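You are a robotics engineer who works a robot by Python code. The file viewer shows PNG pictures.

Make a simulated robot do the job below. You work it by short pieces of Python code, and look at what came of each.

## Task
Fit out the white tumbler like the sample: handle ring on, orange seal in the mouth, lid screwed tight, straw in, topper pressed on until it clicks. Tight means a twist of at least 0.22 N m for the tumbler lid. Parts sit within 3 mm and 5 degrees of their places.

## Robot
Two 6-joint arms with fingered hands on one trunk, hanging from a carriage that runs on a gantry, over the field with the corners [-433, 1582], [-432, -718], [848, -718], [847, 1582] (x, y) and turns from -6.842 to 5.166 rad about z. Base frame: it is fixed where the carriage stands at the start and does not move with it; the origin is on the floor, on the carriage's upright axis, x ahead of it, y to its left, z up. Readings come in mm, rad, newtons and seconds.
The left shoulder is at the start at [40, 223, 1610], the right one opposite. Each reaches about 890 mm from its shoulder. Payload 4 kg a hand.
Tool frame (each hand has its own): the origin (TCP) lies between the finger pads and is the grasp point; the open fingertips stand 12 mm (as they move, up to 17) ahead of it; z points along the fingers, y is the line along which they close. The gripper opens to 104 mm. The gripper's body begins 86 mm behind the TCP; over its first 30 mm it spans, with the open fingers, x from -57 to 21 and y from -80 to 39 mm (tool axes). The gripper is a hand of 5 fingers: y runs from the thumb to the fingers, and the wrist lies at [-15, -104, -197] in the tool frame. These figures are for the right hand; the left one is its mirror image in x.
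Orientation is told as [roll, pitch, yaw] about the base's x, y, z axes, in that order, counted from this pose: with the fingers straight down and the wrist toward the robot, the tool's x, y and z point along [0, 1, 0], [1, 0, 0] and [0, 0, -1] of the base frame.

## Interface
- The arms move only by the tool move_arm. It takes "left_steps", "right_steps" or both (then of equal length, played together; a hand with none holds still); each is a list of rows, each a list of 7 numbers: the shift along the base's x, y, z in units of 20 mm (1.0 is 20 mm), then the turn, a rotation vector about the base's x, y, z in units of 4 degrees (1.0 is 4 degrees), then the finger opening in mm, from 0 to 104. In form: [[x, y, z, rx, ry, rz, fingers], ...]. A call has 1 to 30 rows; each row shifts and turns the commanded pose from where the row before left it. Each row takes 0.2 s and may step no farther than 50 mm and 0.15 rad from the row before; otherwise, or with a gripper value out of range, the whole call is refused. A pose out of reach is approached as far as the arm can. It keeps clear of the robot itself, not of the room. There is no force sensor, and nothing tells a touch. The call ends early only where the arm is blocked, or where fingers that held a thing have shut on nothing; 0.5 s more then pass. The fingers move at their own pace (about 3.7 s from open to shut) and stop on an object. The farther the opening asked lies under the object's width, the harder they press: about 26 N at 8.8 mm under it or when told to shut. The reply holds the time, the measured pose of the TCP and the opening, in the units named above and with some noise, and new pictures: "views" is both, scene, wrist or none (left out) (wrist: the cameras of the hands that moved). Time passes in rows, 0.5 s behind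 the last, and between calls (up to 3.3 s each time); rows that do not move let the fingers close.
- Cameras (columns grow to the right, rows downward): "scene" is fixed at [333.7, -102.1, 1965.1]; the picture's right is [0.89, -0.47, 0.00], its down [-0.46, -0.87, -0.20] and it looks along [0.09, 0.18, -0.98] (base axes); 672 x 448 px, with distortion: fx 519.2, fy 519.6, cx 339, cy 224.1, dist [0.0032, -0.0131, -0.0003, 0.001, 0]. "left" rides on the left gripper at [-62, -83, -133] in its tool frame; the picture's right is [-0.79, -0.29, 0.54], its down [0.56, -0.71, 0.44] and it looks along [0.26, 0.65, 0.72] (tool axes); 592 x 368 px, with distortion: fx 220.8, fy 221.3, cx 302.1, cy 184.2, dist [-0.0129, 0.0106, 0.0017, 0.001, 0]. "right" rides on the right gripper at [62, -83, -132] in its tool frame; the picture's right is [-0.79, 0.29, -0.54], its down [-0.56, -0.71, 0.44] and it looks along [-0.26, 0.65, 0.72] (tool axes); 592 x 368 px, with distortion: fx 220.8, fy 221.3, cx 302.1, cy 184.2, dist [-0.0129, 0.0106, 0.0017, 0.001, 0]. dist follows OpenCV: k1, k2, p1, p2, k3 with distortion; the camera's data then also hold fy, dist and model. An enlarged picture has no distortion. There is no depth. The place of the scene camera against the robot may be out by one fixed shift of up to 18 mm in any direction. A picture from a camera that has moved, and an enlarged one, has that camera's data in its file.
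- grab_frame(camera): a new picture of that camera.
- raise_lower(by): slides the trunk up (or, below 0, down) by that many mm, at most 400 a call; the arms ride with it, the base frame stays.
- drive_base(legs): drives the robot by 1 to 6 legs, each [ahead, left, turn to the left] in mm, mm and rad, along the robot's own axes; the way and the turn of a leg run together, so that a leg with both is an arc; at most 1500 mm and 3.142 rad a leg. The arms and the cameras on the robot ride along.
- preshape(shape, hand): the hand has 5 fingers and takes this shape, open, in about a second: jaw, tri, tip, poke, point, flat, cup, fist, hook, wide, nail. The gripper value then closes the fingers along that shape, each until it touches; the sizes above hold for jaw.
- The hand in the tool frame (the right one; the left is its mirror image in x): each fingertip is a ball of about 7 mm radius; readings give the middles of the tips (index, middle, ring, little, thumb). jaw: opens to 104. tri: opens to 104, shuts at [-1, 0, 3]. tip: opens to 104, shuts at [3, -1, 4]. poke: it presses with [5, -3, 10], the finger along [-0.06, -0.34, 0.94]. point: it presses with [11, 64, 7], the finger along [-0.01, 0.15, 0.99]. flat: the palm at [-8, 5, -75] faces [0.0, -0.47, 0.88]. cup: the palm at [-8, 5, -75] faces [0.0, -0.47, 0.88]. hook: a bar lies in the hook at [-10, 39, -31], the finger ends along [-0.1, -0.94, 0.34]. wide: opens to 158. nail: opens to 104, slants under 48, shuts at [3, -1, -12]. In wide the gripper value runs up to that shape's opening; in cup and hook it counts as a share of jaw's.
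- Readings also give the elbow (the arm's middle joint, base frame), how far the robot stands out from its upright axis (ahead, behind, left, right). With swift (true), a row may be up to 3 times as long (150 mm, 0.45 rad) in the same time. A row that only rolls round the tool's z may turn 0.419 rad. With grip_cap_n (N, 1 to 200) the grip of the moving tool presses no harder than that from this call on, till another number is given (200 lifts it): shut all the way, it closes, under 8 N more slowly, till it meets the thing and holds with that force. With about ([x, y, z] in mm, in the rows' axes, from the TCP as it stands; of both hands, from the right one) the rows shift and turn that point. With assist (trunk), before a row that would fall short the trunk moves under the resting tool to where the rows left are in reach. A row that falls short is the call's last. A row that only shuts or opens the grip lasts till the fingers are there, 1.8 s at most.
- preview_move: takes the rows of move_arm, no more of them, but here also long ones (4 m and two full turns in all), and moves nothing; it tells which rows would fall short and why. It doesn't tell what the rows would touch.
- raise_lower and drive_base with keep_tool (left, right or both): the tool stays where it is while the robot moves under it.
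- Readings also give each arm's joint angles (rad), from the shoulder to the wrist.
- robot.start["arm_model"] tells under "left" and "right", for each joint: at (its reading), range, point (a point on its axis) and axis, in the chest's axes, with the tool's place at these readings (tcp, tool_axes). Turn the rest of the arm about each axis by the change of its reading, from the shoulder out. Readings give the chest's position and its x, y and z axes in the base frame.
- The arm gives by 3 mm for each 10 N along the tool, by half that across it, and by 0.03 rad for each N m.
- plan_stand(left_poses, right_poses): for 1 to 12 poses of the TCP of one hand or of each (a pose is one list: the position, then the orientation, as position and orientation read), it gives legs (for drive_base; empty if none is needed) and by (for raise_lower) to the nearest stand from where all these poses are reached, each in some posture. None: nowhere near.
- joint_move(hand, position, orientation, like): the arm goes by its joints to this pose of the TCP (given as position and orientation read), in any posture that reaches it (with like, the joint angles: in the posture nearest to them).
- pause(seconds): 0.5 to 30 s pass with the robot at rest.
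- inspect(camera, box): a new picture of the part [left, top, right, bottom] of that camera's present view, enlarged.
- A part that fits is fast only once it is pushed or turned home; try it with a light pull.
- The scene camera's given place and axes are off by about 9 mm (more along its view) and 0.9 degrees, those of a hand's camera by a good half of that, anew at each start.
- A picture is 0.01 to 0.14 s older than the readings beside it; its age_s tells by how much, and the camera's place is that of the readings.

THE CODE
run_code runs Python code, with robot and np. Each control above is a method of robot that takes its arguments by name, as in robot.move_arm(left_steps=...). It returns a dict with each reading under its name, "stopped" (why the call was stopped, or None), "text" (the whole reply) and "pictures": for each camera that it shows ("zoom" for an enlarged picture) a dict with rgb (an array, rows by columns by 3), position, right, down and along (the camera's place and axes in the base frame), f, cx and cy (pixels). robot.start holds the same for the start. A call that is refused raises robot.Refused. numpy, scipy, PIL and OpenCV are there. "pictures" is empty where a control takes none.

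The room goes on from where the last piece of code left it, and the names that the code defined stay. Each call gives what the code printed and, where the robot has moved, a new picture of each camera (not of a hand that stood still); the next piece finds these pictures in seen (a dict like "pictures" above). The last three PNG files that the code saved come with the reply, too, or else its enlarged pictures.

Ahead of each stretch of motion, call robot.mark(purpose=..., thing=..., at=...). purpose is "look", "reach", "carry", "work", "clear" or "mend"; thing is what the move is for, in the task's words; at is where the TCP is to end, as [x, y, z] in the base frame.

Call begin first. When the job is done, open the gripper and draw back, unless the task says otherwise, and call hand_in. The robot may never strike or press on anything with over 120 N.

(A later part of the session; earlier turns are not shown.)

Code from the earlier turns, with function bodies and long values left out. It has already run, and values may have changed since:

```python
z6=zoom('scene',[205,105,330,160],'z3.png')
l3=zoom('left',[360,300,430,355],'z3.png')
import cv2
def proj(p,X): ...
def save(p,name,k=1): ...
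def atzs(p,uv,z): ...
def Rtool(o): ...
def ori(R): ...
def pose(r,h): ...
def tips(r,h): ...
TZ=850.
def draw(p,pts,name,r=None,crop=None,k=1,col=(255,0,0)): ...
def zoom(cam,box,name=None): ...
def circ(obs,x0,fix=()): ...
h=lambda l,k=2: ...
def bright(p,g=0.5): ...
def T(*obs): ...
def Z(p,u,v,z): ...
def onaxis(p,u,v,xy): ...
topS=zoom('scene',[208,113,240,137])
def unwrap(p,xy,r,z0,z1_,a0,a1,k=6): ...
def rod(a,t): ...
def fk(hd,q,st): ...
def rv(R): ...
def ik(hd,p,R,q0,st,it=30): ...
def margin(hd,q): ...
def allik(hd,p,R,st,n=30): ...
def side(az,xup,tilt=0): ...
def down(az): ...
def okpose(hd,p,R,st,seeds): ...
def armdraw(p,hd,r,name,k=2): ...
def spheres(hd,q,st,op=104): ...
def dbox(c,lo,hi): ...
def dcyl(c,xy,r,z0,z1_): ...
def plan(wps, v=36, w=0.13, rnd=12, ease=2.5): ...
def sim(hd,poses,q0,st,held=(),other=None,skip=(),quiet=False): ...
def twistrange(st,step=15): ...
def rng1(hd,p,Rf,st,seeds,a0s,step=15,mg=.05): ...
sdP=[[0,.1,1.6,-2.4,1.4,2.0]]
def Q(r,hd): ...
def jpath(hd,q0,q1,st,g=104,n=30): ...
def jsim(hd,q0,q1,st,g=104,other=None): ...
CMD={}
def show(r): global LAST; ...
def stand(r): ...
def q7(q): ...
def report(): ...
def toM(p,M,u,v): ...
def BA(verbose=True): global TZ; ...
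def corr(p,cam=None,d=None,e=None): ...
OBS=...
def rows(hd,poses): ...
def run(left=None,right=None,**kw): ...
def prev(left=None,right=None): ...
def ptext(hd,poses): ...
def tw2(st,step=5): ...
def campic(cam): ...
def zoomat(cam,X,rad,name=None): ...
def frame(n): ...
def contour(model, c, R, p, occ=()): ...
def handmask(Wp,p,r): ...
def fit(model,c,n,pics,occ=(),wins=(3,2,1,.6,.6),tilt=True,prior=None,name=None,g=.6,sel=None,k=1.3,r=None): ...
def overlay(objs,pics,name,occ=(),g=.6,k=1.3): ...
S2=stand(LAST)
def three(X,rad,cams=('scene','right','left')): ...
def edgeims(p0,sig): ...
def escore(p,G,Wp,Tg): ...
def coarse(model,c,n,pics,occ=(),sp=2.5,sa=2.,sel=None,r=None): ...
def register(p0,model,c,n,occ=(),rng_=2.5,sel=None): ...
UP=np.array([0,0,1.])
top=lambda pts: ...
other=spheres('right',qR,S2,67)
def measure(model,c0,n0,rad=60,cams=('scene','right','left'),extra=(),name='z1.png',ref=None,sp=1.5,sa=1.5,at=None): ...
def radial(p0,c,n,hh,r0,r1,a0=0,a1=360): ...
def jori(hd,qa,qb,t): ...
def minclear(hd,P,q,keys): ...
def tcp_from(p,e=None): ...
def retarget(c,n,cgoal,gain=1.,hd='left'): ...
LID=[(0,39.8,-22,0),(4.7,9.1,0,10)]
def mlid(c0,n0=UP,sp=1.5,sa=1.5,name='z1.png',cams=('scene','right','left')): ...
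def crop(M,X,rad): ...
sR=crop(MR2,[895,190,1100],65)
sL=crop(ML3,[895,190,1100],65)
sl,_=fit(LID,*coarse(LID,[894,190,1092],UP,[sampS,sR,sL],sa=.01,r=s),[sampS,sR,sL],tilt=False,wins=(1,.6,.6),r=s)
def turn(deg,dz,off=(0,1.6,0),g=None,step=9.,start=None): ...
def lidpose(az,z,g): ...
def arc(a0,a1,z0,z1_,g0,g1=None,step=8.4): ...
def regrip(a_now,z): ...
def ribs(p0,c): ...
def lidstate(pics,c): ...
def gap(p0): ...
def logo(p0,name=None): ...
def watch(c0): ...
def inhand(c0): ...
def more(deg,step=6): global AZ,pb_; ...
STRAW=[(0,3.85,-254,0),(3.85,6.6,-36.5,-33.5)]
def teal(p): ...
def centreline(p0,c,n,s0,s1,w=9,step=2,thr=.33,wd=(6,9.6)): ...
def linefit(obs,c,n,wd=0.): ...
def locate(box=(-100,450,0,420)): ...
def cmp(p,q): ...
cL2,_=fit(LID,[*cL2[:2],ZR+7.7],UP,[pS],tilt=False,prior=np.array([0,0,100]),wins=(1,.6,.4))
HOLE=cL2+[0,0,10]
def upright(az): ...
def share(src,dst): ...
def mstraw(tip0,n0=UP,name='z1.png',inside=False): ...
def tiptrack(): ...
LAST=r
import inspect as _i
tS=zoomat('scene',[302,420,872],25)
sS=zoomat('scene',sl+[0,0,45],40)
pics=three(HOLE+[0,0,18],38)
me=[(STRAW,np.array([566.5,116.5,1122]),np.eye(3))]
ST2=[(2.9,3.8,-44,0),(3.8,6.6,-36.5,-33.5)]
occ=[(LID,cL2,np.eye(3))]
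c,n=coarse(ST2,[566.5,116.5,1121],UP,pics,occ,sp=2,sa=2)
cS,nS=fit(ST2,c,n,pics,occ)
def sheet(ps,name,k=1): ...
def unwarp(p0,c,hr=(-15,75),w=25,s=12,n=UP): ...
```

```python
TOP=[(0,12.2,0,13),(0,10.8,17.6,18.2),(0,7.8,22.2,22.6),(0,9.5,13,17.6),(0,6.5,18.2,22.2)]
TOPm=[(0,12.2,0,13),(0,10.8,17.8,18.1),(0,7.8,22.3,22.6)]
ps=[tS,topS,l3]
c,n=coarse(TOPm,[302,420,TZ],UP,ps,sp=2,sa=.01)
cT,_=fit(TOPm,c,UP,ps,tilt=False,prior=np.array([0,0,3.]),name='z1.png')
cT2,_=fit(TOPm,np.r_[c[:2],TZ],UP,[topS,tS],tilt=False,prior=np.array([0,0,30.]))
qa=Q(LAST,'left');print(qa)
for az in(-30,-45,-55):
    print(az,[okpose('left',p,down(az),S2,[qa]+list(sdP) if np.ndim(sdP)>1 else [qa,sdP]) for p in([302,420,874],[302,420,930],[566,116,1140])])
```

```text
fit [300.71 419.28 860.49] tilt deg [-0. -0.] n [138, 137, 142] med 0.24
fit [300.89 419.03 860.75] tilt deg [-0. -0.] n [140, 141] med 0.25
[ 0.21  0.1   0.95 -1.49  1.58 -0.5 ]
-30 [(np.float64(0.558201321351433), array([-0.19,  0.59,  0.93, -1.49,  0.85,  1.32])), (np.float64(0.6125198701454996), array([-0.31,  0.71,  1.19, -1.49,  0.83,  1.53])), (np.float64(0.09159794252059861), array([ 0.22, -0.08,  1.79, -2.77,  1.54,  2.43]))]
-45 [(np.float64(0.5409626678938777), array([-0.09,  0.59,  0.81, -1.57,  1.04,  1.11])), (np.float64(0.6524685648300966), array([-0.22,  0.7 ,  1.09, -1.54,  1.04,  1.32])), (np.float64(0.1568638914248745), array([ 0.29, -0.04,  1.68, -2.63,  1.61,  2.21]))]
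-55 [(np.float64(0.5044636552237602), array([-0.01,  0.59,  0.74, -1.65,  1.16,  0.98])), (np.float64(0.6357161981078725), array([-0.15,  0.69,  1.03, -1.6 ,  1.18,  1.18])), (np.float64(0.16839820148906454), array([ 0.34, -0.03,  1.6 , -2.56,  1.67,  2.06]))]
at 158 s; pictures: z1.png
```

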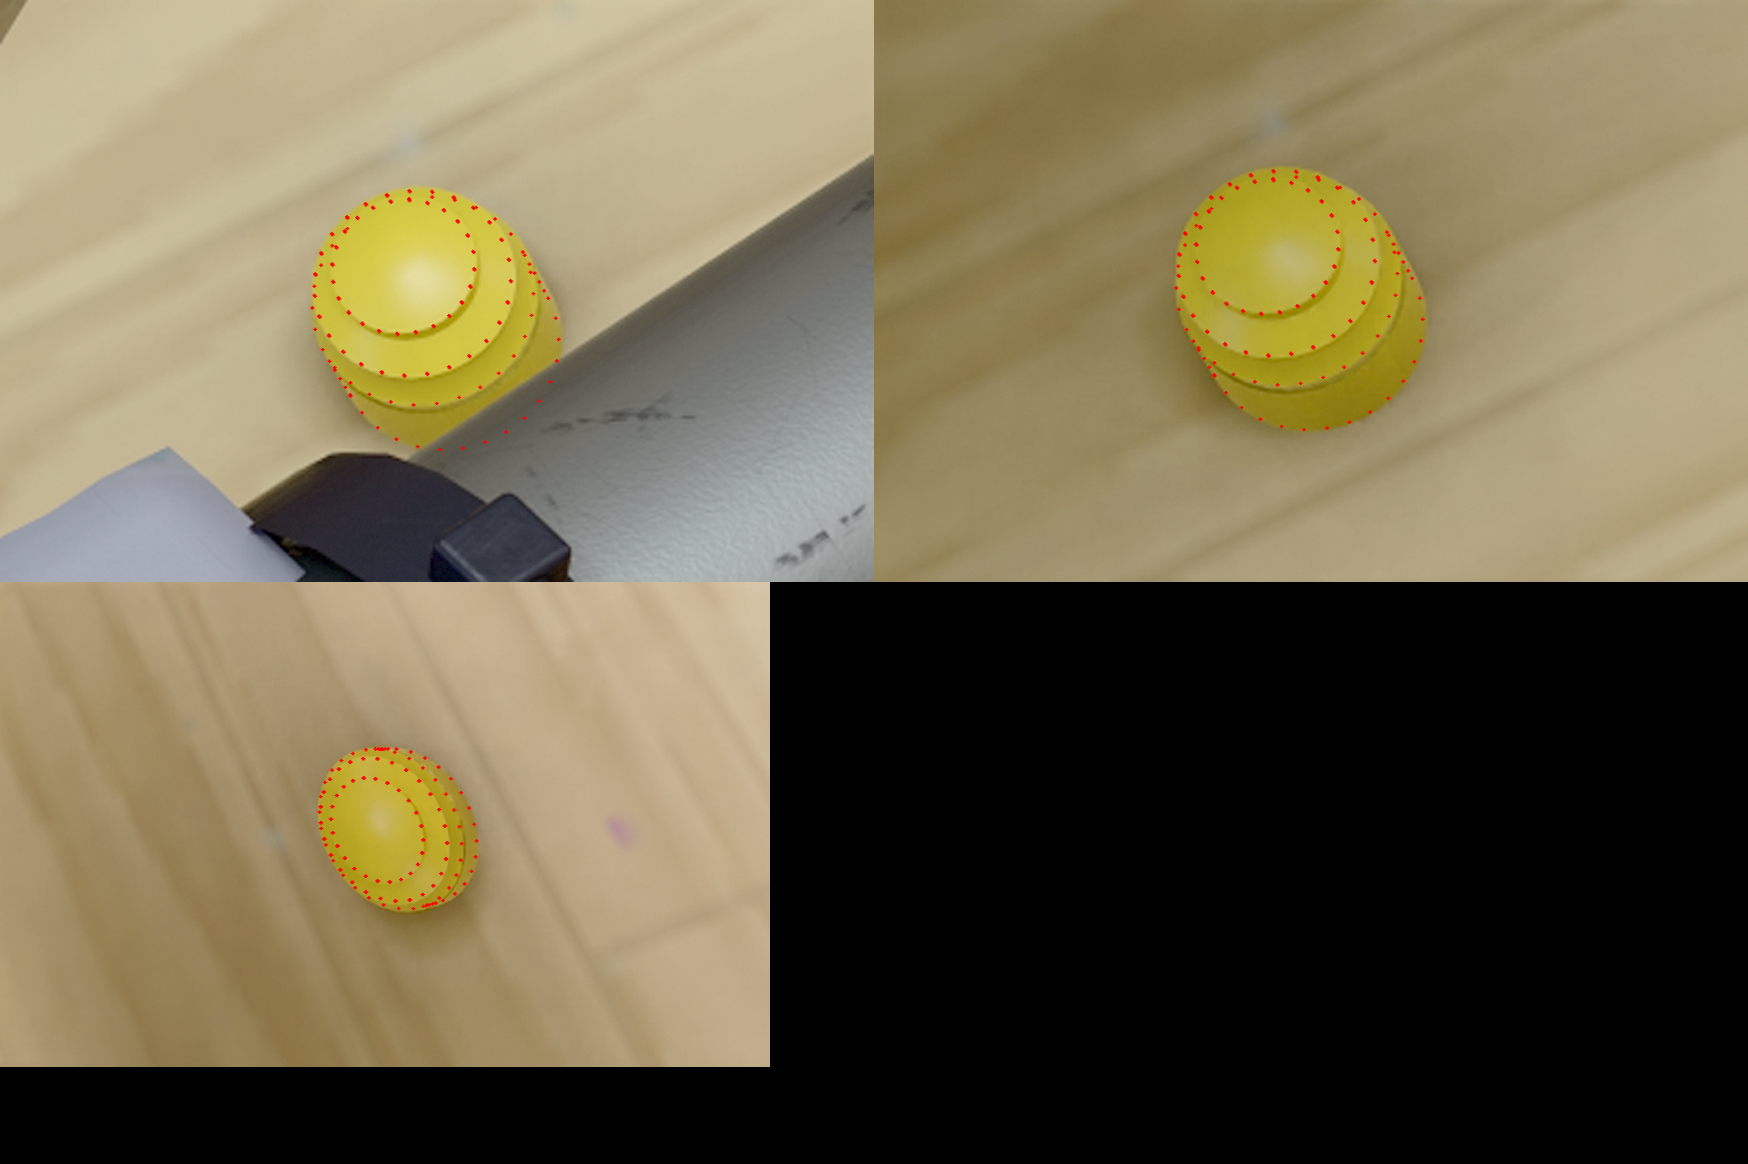

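```python
TOPm=[(0,12.6,0,12.6),(0,11.3,17.6,17.9),(0,8.2,22.2,22.5)]
cT,_=fit(TOPm,cT2,UP,[topS,tS],tilt=False,prior=np.array([0,0,30.]),name='z1.png')
q=np.array([ 0.22, -0.08,  1.79, -2.77,  1.54,  2.43])
for az in range(-30,-125,-10):
    q,sv=ik('left',np.array([566,116,1135.]),down(az),q,S2);print(az,q,round(sv,3),round(margin('left',q),2))
print([ (j['range']) for j in robot.start['arm_model']['left']['joints']] if 'joints' in robot.start['arm_model']['left'] else robot.start['arm_model']['left'])
```

```text
fit [300.9  419.34 860.75] tilt deg [-0.  0.] n [142, 142] med 0.13
-30 [ 0.22 -0.07  1.78 -2.77  1.52  2.42] 0.441 0.09
-40 [ 0.26 -0.05  1.71 -2.67  1.57  2.27] 0.461 0.15
-50 [ 0.31 -0.03  1.63 -2.59  1.63  2.12] 0.479 0.16
-60 [ 0.36 -0.02  1.55 -2.54  1.69  1.97] 0.489 0.17
-70 [ 0.41 -0.02  1.47 -2.51  1.77  1.82] 0.482 0.17
-80 [ 0.46 -0.03  1.39 -2.5   1.84  1.67] 0.464 0.16
-90 [ 0.51 -0.04  1.3  -2.51  1.92  1.51] 0.439 0.09
-100 [ 0.56 -0.06  1.22 -2.55  1.99  1.35] 0.412 0.02
-110 [ 0.61 -0.07  1.14 -2.6   2.06  1.19] 0.384 -0.05
-120 [ 0.65 -0.09  1.07 -2.67  2.13  1.02] 0.356 -0.12
{'at': [-0.50981, 0.75102, 0.0, 2.23245, 0.33353, -0.99955, 0.52168], 'range': [[-1.15192, 2.96706], [-0.40143, 2.56563], [0.0, 0.0], [0.03491, 2.51327], [-2.86234, 2.86234], [-2.00713, 2.00713], [-3.00197, 3.00197]], 'point': [[40.0, 152.3, 0.0], [40.0, 223.0, 0.0], [3.2, 293.4, -65.9], [-56.3, 457.8, -234.3], [41.1, 432.7, -257.9], [256.7, 398.9, -237.7], [289.8, 398.9, -281.6]], 'axis': [[0.0, -1.0, 0.0], [0.8729, 0.0, -0.488], [0.0, 0.0, 0.0], [-0.333, -0.731, -0.5956], [-0.9078, 0.4193, -0.0071], [-0.3981, -0.867, -0.2998], [-0.6018, 0.0001, 0.7987]], 'slides': [False, False, False, False, False, False, False], 'tcp': [361.1, 383.8, -434.9], 'tool_axes': [[0.0001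, 1.0, -0.0001], [1.0, -0.0001, 0.0], [0.0, -0.0001, -1.0]]}
at 158 s; pictures: z1.png
```

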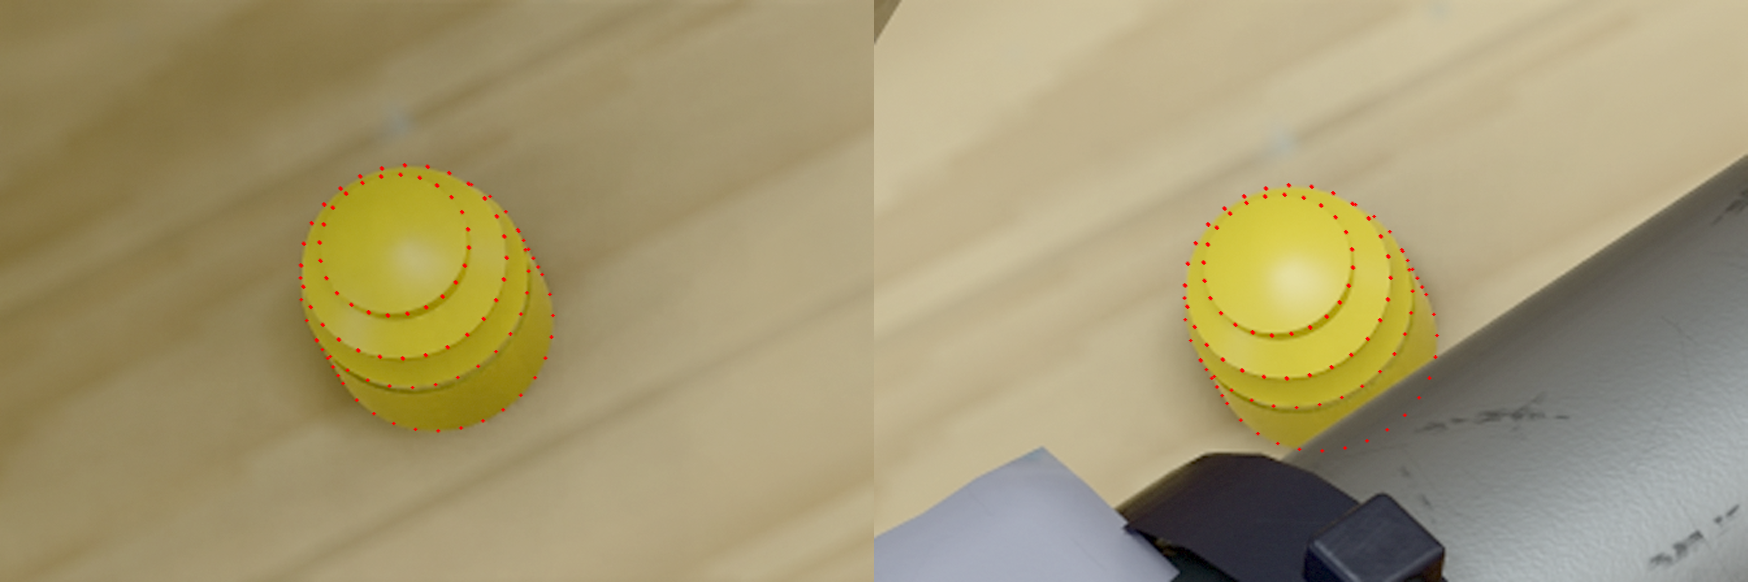

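```python
Rt=down(-50);off=np.array([1.6,0,0])
pg=np.r_[cT[:2],TZ+13]-Rt@off
hov=pg+[0,0,38]
p0,R0,g=CMD['left'];qa=Q(LAST,'left')
qb,_=ik('left',hov,Rt,np.array([-0.2,.7,1.05,-1.55,1.1,1.25]),S2)
w1=p0-R0[:,2]*45+[0,0,14]
w2=w1+(hov+[0,0,50]-w1)*.35+[0,0,35]
w3=w1+(hov+[0,0,50]-w1)*.7+[0,0,25]
wps=[(p0,R0,45),(w1,R0,45),(w2,jori('left',qa,qb,.35),45),(w3,jori('left',qa,qb,.7),45),(hov+[0,0,45],Rt,45),(hov,Rt,45)]
P=plan(wps);print(len(P),ptext('left',P))
sim('left',P,qa,S2,other=other)
sim('left',P[4:],qa,S2,other=other)
```

```text
20 every row is in reach
left 20 rows; margin (0.32, 0, (0.19, 0.12, 0.99, -1.47, 1.59, -0.49)) sv 0.31 maxdq 0.15 end [-0.15  0.66  0.99 -1.58  1.11  1.19] 
    {'table': (40.0, 'itip', 19), 'tumbler': (16.3, 'itip', 0), 'topper': (21.5, 'mtip', 19), 'handle': (33.0, 'fing', 0)}
left 16 rows; margin (0.52, 0, (-0.02, 0.33, 1.32, -1.38, 1.46, -0.01)) sv 0.31 maxdq 0.5 end [-0.15  0.66  0.99 -1.58  1.11  1.19] 
    {'table': (40.0, 'itip', 15), 'topper': (21.5, 'mtip', 15)}
at 158 s; pictures: scene
```

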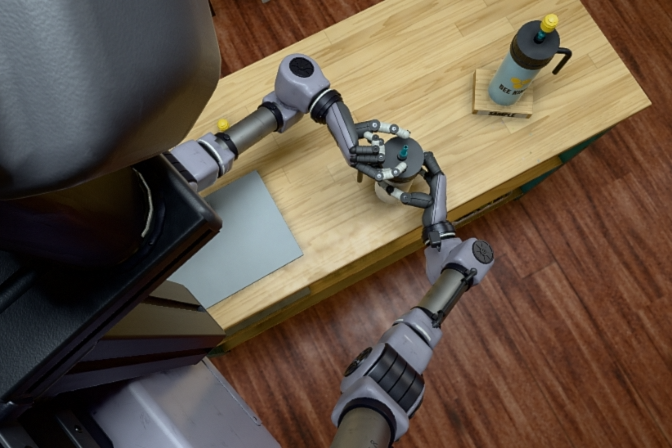

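```python
robot.mark(purpose='reach',thing='topper',at=[float(x) for x in pg])
r=run(left=P)
a=zoomat('left',cT+[0,0,12],30);b=zoomat('scene',cT+[0,0,25],60)
save(b,'z2.png')
c,n=coarse(TOPm,cT,UP,[a],sp=2,sa=.01)
c,_=fit(TOPm,np.r_[Z(a,*proj(corr(a),c[None])[0],TZ)],UP,[a],tilt=False,prior=np.array([0,0,30.]),name='z1.png')
print('apparent - true',c-cT)
pt,Rl=locate((250,350,370,470)) if False else (None,None)
```

```text
t 162.0 stopped None chest [110.6, -71.0, 1535.9] [112.3, -73.0, 0.272]
  left [299.4, 422.1, 912.4] [0.001, -0.003, -0.875] open 42.5 q [-0.16  0.67  0.98 -1.57  1.11  1.19]
  right [567.4, 119.7, 992.9] [1.431, -0.005, 0.433] open 64.5 q [ 0.35 -0.11  0.75  1.62 -1.   -0.57]
  err left [-0.28  3.79  0.65] [-0.1  -0.15 -0.13] tips [[-7.9, 28.9, 4.1], [10.6, 28.9, 4.1], [-0.1, -30.5, 3.8]]
fit [300.69 418.94 860.75] tilt deg [ 0. -0.] n [148] med 0.07
apparent - true [-0.21 -0.4  -0.  ]
at 162 s; pictures: scene, left, z2.png, z1.png
```

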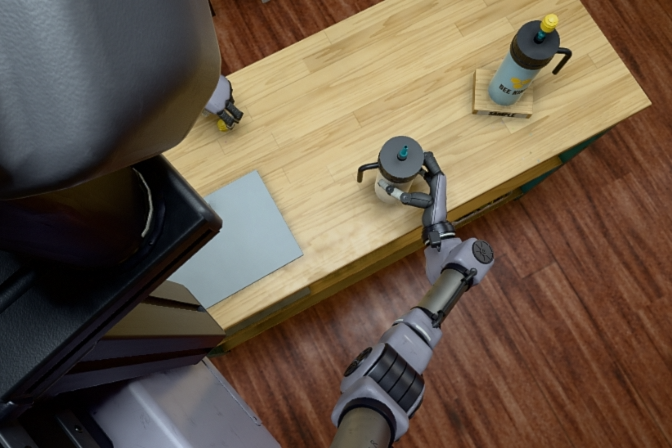

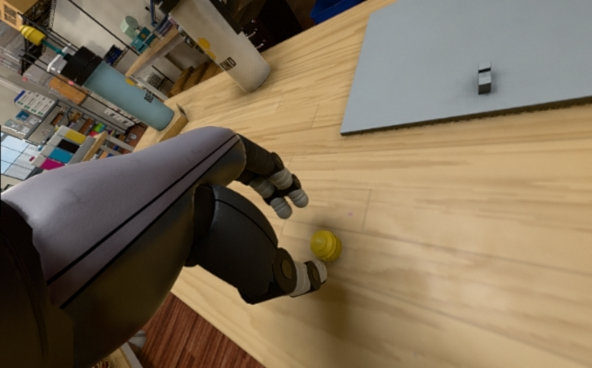

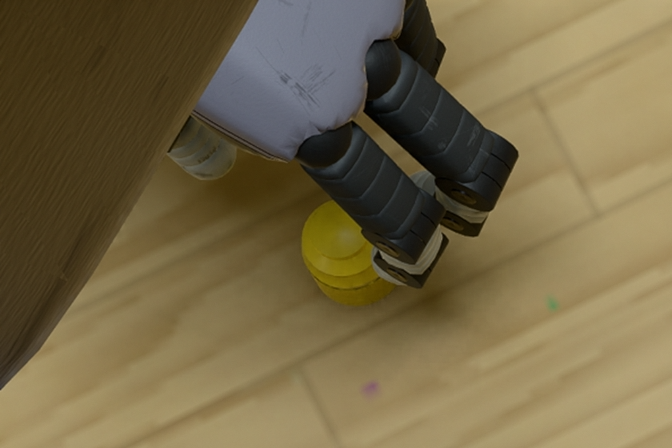

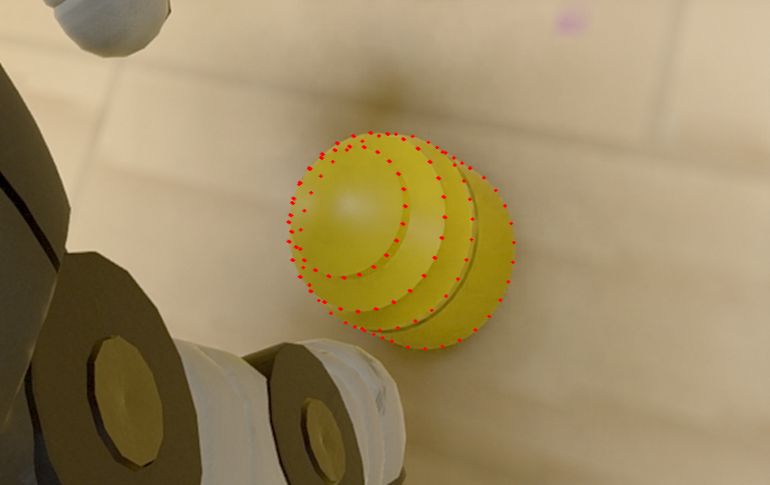

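```python
print(tcp_from(a)[0], 'cmd',CMD['left'][0])
try:
    pt,Rl=locate((200,520,200,520));print(np.degrees(rv(Rl@Rt.T)))
except Exception as e: print('fail',e)
```

```text
[299.33 420.12 913.72] cmd [299.68 418.31 911.75]
located 329 [300.12 420.36 912.74] [0.05 0.59 1.11]
[-0.14 -0.15 -0.07]
at 162 s; pictures: 652_zoom.png, 653_zoom.png, 654_zoom.png
```

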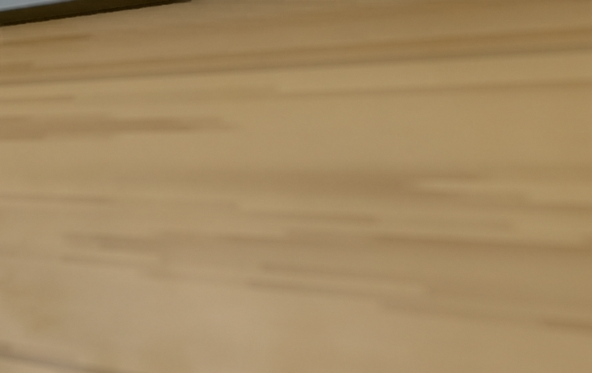

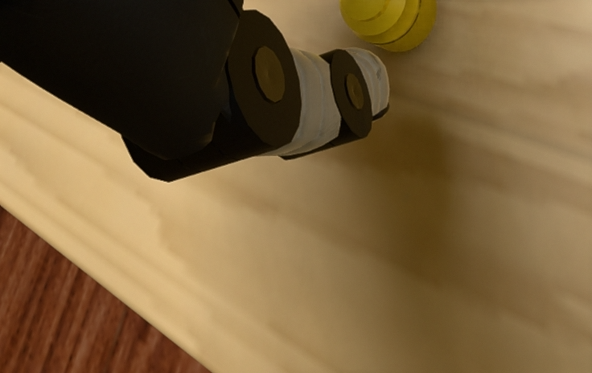

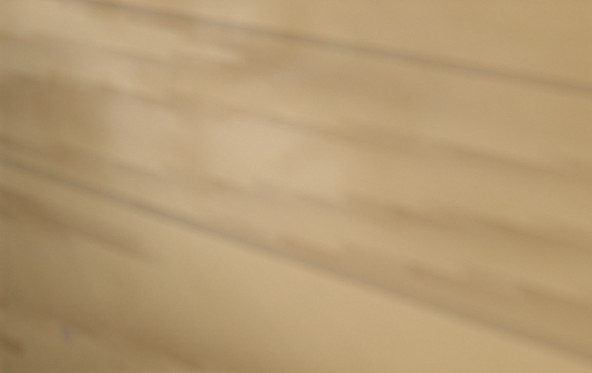

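```python
pgc=pg+[-.3,-1.4,-.7]
P=plan([CMD['left'],(pgc,Rt,45)],v=14)
r=run(left=P)
pt,Rl=locate((200,520,200,520));print(np.degrees(rv(Rl@Rt.T)),'topper in tool',Rl.T@(cT-pt))
a=zoomat('left',cT+[0,0,12],40);b=zoomat('scene',cT+[0,0,15],50)
save(a,'z1.png');save(b,'z2.png')
```

```text
t 163.5 stopped None chest [110.6, -71.0, 1535.9] [112.3, -73.1, 0.272]
  left [297.2, 417.3, 874.9] [0.001, -0.003, -0.875] open 42.5 q [-0.07  0.59  0.8  -1.6   1.1   1.05]
  right [567.2, 119.6, 993.0] [1.429, -0.008, 0.431] open 63.5 q [ 0.35 -0.11  0.75  1.63 -1.   -0.57]
  err left [-2.18  0.39  1.85] [-0.1  -0.15 -0.13] tips [[-7.9, 28.9, 4.1], [10.6, 28.9, 4.1], [-0.1, -30.5, 3.8]]
located 329 [299.1  416.5  874.09] [-0.18 -0.17  0.92]
[-0.08 -0.14 -0.03] topper in tool [ 3.19 -1.05 13.34]
at 164 s; pictures: scene, left, z1.png, z2.png
```

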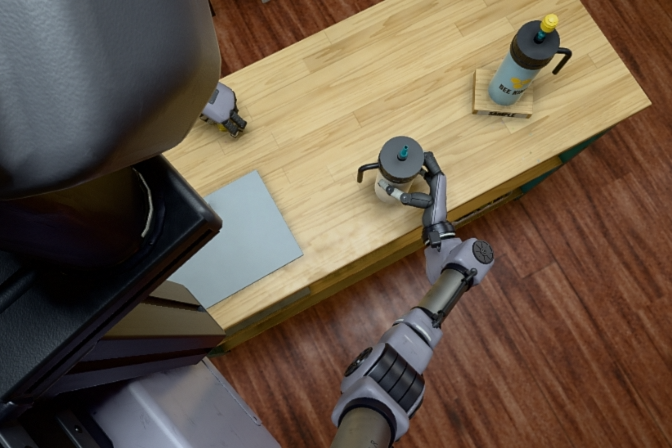

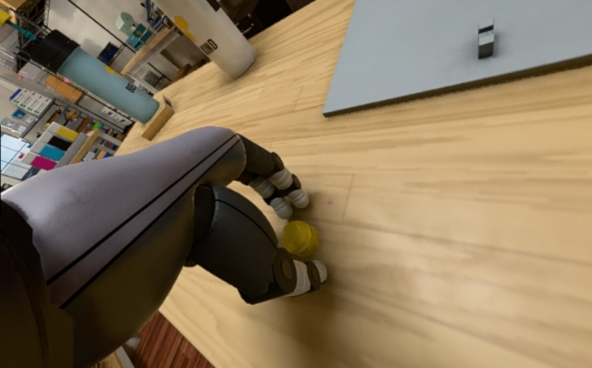

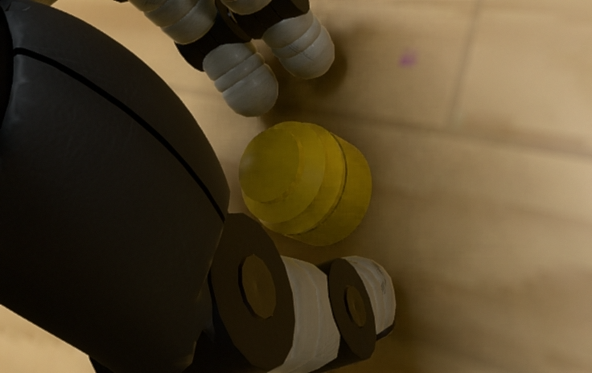

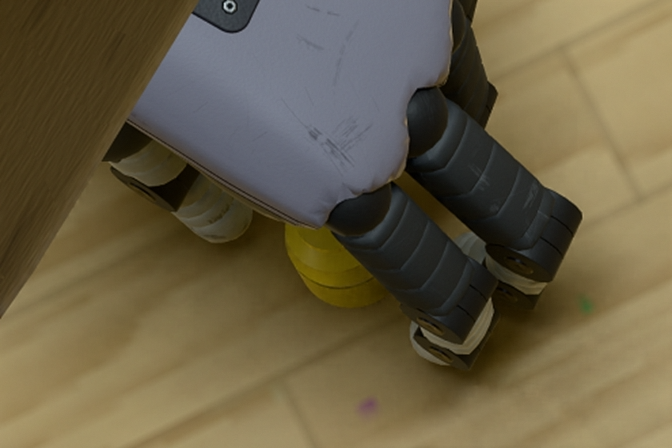

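```python
pgd=pgc+Rt@np.array([1.6,-.4,.5])
r=run(left=[(pgd,Rt,38),(pgd,Rt,0)],grip_cap_n=18)
a=zoomat('left',cT+[0,0,12],30);b=zoomat('scene',cT+[0,0,15],40)
c,n=coarse(TOPm,cT,UP,[a,b],sp=1.2,sa=1.5)
c,n=fit(TOPm,c,n,[a,b],name='z1.png')
```

```text
t 165.6 stopped None chest [110.6, -71.0, 1535.9] [112.3, -73.0, 0.272]
  left [299.3, 419.0, 874.3] [0.003, -0.003, -0.875] open 18.8 q [-0.07  0.59  0.79 -1.6   1.1   1.05]
  right [567.4, 119.6, 993.0] [1.433, -0.004, 0.434] open 64.1 q [ 0.35 -0.11  0.75  1.62 -1.   -0.57]
  err left [-1.05  0.75  1.75] [-0.02 -0.24 -0.13] tips [[-7.0, 16.1, 3.1], [10.0, 14.3, 3.9], [0.3, -15.8, 3.4]]
fit [301.04 418.11 862.79] tilt deg [ 1.58 -1.39] n [102, 34] med 0.11
at 166 s; pictures: scene, left, z1.png
```

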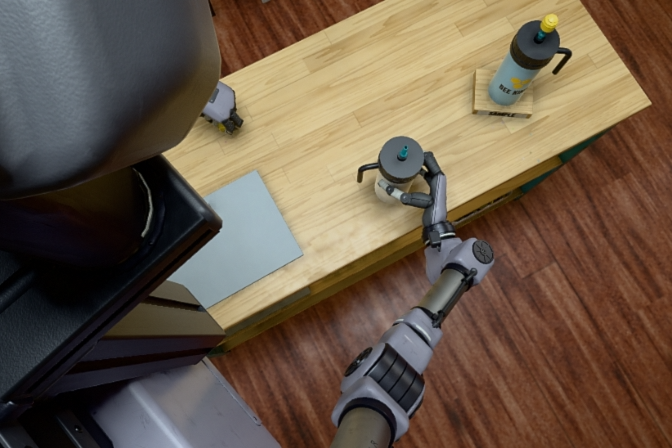

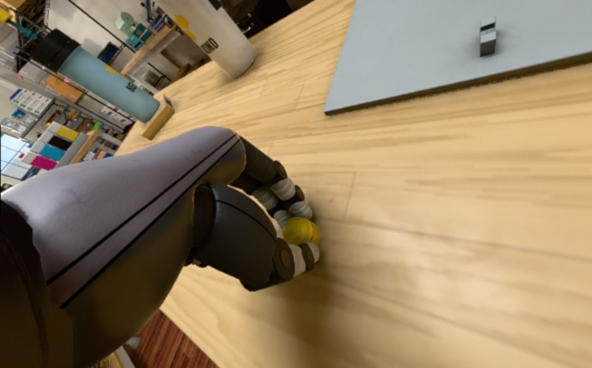

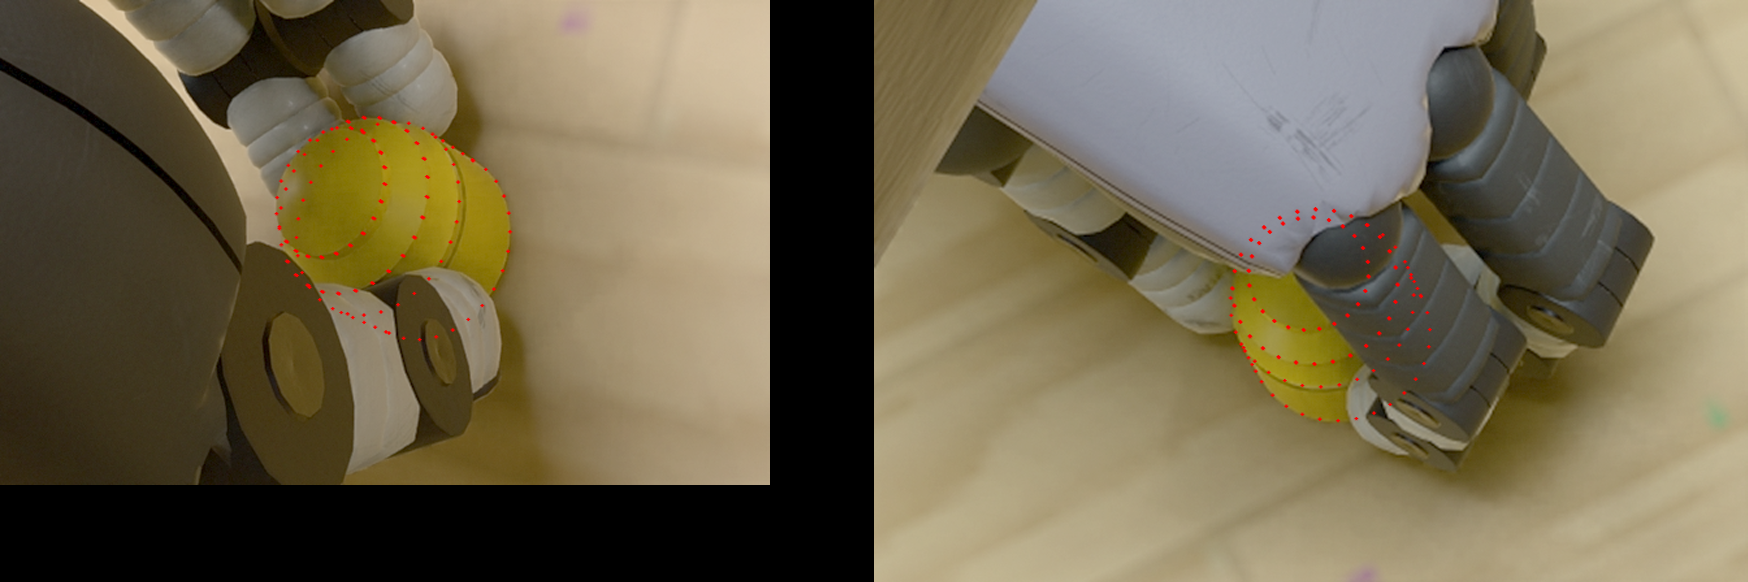

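```python
ref_top=zoom('left',[270,200,335,265])
ct_t=np.array([1.2,0.5,12.5])   # topper bottom centre in the tool frame
cS2=cS+nS*0.9
ph_=cS2+[0,0,12]-Rt@ct_t
p0=CMD['left'][0]
d=(ph_-p0)[:2];d=np.r_[d/np.linalg.norm(d),0]
wps=[CMD['left'],(p0+[0,0,50],Rt,0),(p0+d*110+[0,0,190],Rt,0),(ph_-d*110+[0,0,12],Rt,0),(ph_-d*20+[0,0,14],Rt,0),(ph_,Rt,0)]
P=plan(wps,v=32,rnd=14,ease=3.5);tx=ptext('left',P);print(len(P),tx)
qe=sim('left',P,Q(LAST,'left'),S2,held=[((1,0,2),16)],other=other,skip=('topper',))
if qe is not None and tx.startswith('every'):
    robot.mark(purpose='carry',thing='topper',at=[float(x) for x in ph_-[0,0,22]])
    r=run(left=P)
    now=zoom('left',[270,200,335,265])
    pics=three(cS2+[0,0,-12],50)
    sheet(pics,'z1.png');sheet([ref_top,now],'z2.png')
```

```text
20 every row is in reach
left 20 rows; margin (0.16, 19, (0.32, -0.04, 1.66, -2.6, 1.66, 2.14)) sv 0.28 maxdq 0.13 end [ 0.32 -0.04  1.66 -2.6   1.66  2.14] 
    {'table': (2.7, 'held', 0)}
t 170.1 stopped None chest [110.6, -71.0, 1535.9] [112.3, -73.0, 0.272]
  left [563.0, 114.7, 1148.5] [0.001, -0.001, -0.875] open 17.2 q [ 0.31 -0.03  1.68 -2.59  1.67  2.15]
  right [567.3, 119.7, 993.0] [1.433, -0.004, 0.434] open 64.2 q [ 0.35 -0.11  0.75  1.63 -1.   -0.57]
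  err left [-1.61  0.6   0.69] [-0.01 -0.08 -0.13] tips [[-7.7, 15.9, 4.2], [10.0, 14.3, 3.9], [0.3, -15.8, 3.4]]
at 170 s; pictures: scene, left, z1.png, z2.png
```

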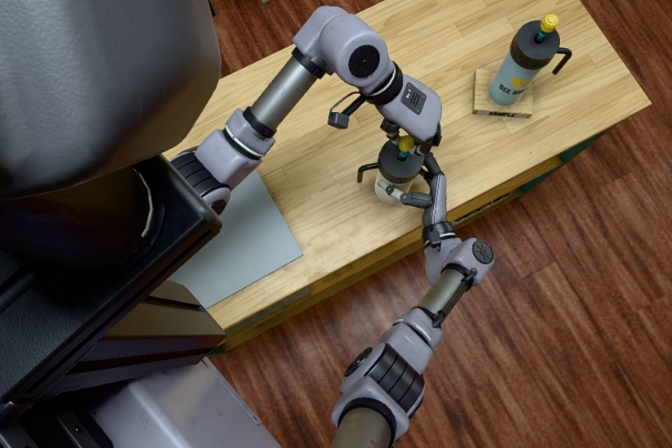

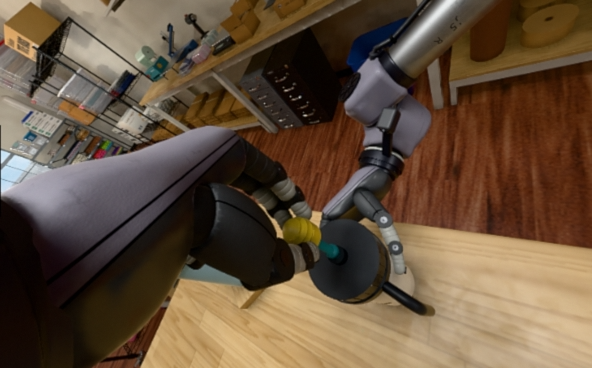

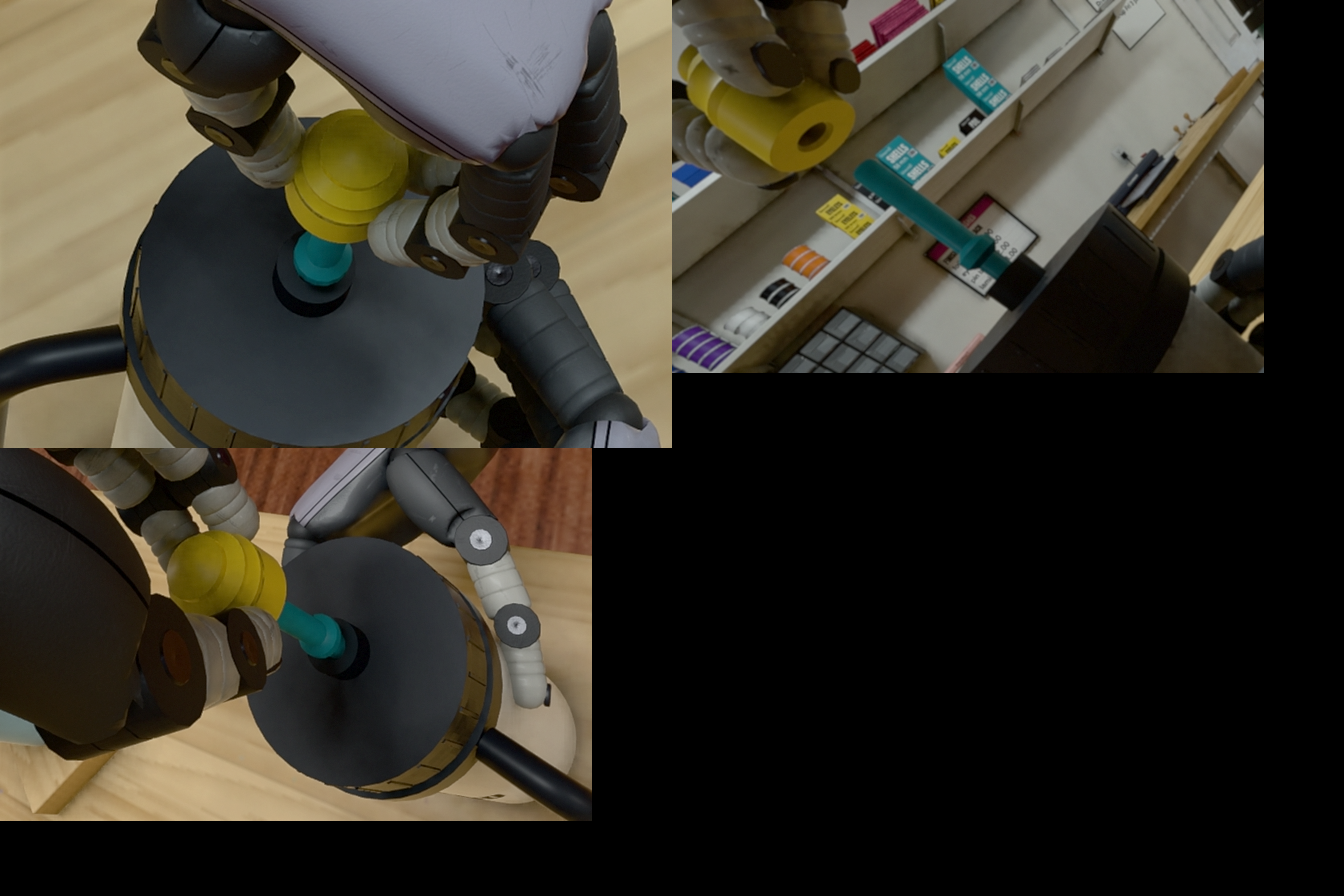

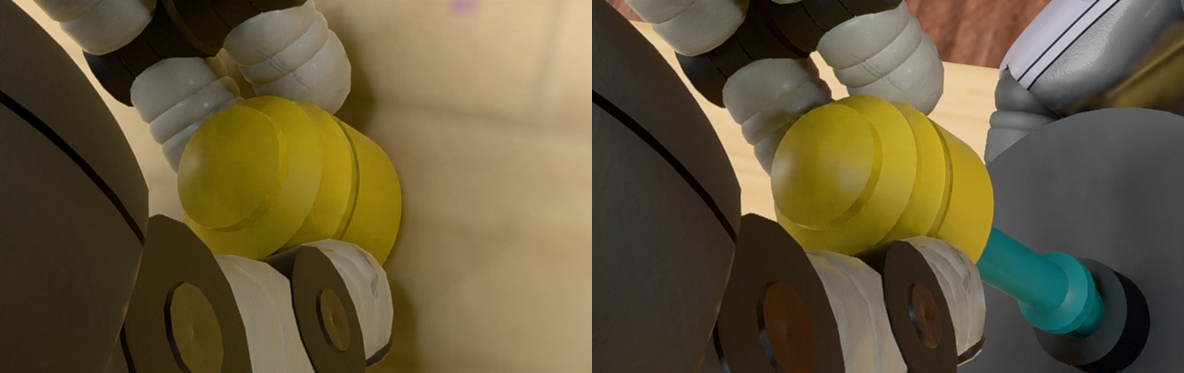

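```python
TOPb=[(4.7,12.6,0,.5),(0,12.6,.5,12.6),(0,11.3,17.6,17.9),(0,8.2,22.2,22.5)]
TOPb=[(0,12.6,0,12.6),(0,4.7,-.01,0),(0,11.3,17.6,17.9),(0,8.2,22.2,22.5)]
ST3=[(0,3.75,-45,0),(3.7,6.3,-36.9,-33.9)]
def mtop(c0,n0,s0,ns0,name='z1.png',cz=True):
    wide=three(HOLE+[0,0,8],42)
    occ=[(TOPb,c0,frame(n0)),(ST3,s0,frame(ns0))]
    for p in wide: register(p,LID,cL2,UP,occ,rng_=1 if p['cam']=='scene' else 3.5,sel=lambda q:q[:,2]>-1)
    ps=[share(w,zoomat(w['cam'],(c0+s0)/2+[0,0,-5],rd)) for w,rd in zip(wide,(24,34,28))]
    occ=[(LID,cL2,np.eye(3)),(ST3,s0,frame(ns0))]
    c,n=coarse(TOPb,c0,n0,ps,occ,sp=1.5,sa=1.5) if cz else (c0,n0)
    c,n=fit(TOPb,c,n,ps,occ,wins=(1.5,1,.6,.5))
    s,ns=fit(ST3,s0,ns0,ps,[(LID,cL2,np.eye(3)),(TOPb,c,frame(n))],wins=(2,1,.6,.5),sel=None)
    overlay([(TOPb,c,frame(n)),(ST3,s,frame(ns)),(LID,cL2,np.eye(3))],ps,name,k=1.3)
    d=c-s;print('topper-straw: along',round(d@ns,2),'across',(d-ns*(d@ns))[:2],'rel tilt',np.degrees(n-ns)[:2],'over lid',round(c[2]-cL2[2],2))
    return c,n,s,ns,ps
ct1,nt1,s1,ns1,ps=mtop(cS2+[0,0,12],UP,cS2,nS)
z=zoomat('right',cS2+[0,0,8],16);save(bright(z,.7),'z2.png',1.5)
```

```text
reg scene [0.25 0.45]
reg right [-1.  -0.2]
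reg left [-1.65 -2.25]
fit [ 564.64  115.14 1136.06] tilt deg [ 0.22 -4.01] n [119, 95, 102] med 0.15
fit [ 565.68  114.46 1123.06] tilt deg [-0.74 -1.54] n [60, 88, 71] med 0.11
topper-straw: along 12.98 across [-0.86  1.03] rel tilt [ 0.97 -2.47] over lid 67.96
at 170 s; pictures: z1.png, z2.png
```

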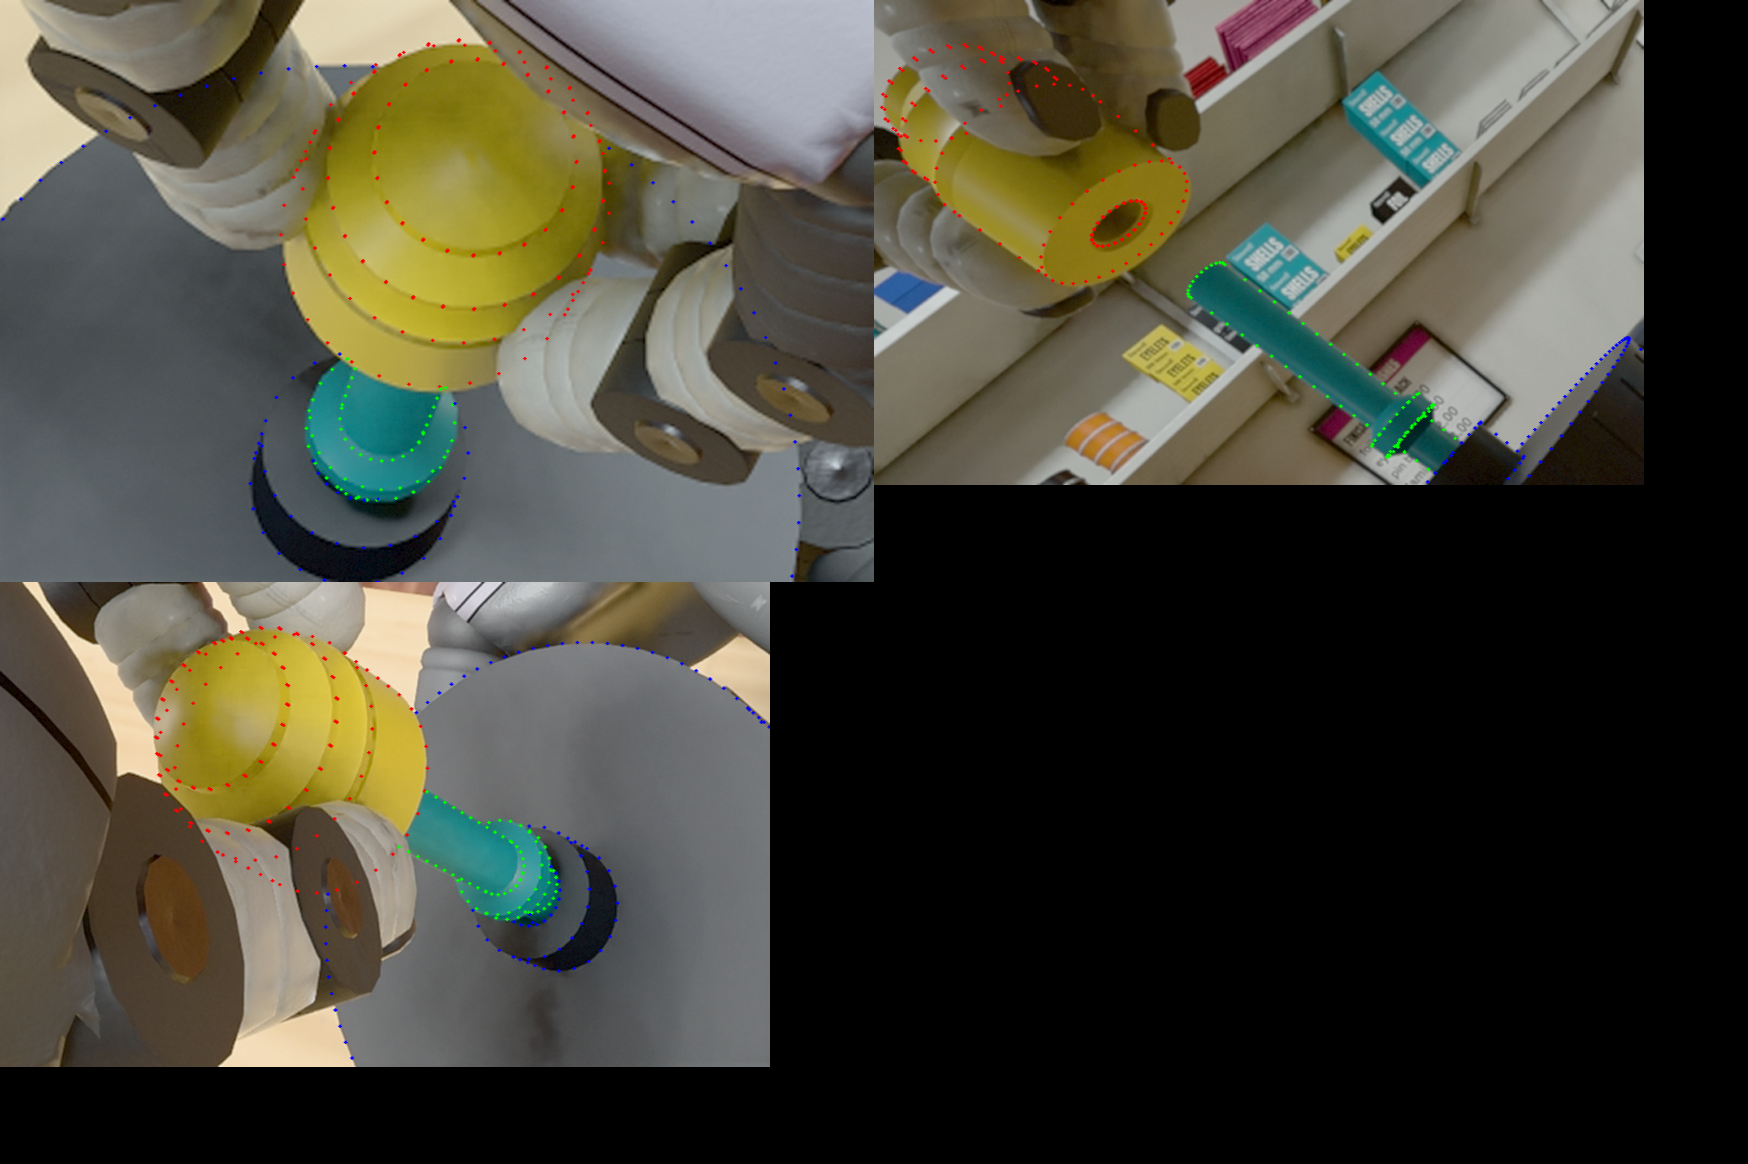

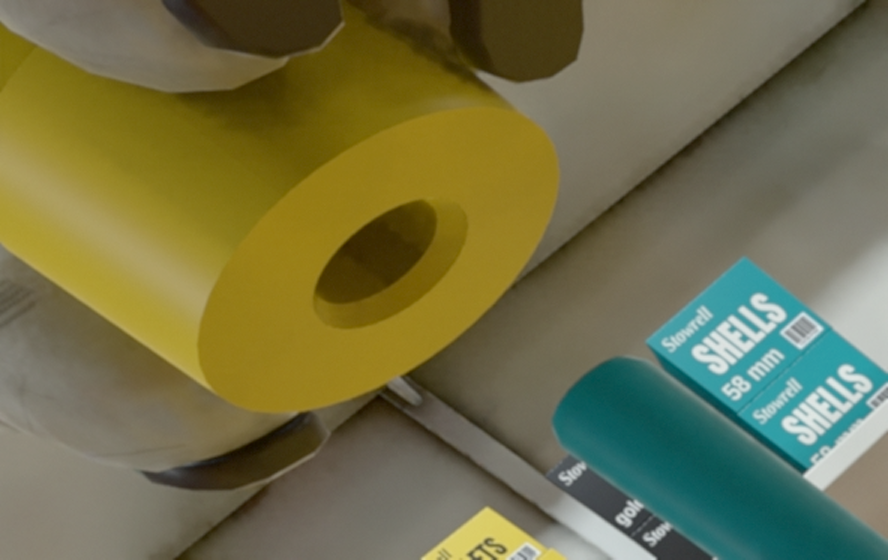

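```python
TOPb=[(0,12.6,0,12.6),(0,5.35,-.01,0),(0,11.3,17.6,17.9),(0,8.2,22.2,22.5)]
z=share(ps[1] if 'cx0' in ps[1] else {**z,'cx0':z['cx'],'cy0':z['cy']},z)
# bottom-face ellipse alone, from the right camera
for k in range(2):
    cb,nb=fit([(0,12.6,0,11),(0,5.35,-.01,0)],ct1,nt1,[z],wins=(2,1.5,1,.6,.4),sel=lambda q,ip:q[:,2]<10,name='z2.png')
ct1,nt1,s1,ns1,ps=mtop(ct1,nt1,s1,ns1,cz=False)
for i in range(3):
    fit(TOPb,ct1,nt1,[ps[i]],wins=(1,.6,.5),prior=np.ones(3)*.3)
```

```text
fit [ 564.42  115.82 1136.33] tilt deg [ 0.06 -1.9 ] n [82] med 0.02
fit [ 564.42  115.82 1136.33] tilt deg [ 0.06 -1.9 ] n [82] med 0.02
reg scene [0.25 0.5 ]
reg right [-1.  -0.2]
reg left [-1.7  -2.25]
fit [ 564.69  114.78 1135.45] tilt deg [ 0.22 -2.22] n [124, 109, 101] med 0.13
fit [ 565.62  114.43 1123.06] tilt deg [-0.84 -1.61] n [58, 89, 72] med 0.1
topper-straw: along 12.38 across [-0.75  0.7 ] rel tilt [ 1.06 -0.61] over lid 67.35
fit [ 564.89  114.53 1135.2 ] tilt deg [-0.04 -1.23] n [123] med 0.11
fit [ 564.56  114.1  1135.1 ] tilt deg [-0.08 -2.06] n [112] med 0.05
fit [ 565.1   114.84 1135.2 ] tilt deg [ 2.16 -2.97] n [99] med 0.08
at 170 s; pictures: z2.png, z1.png
```

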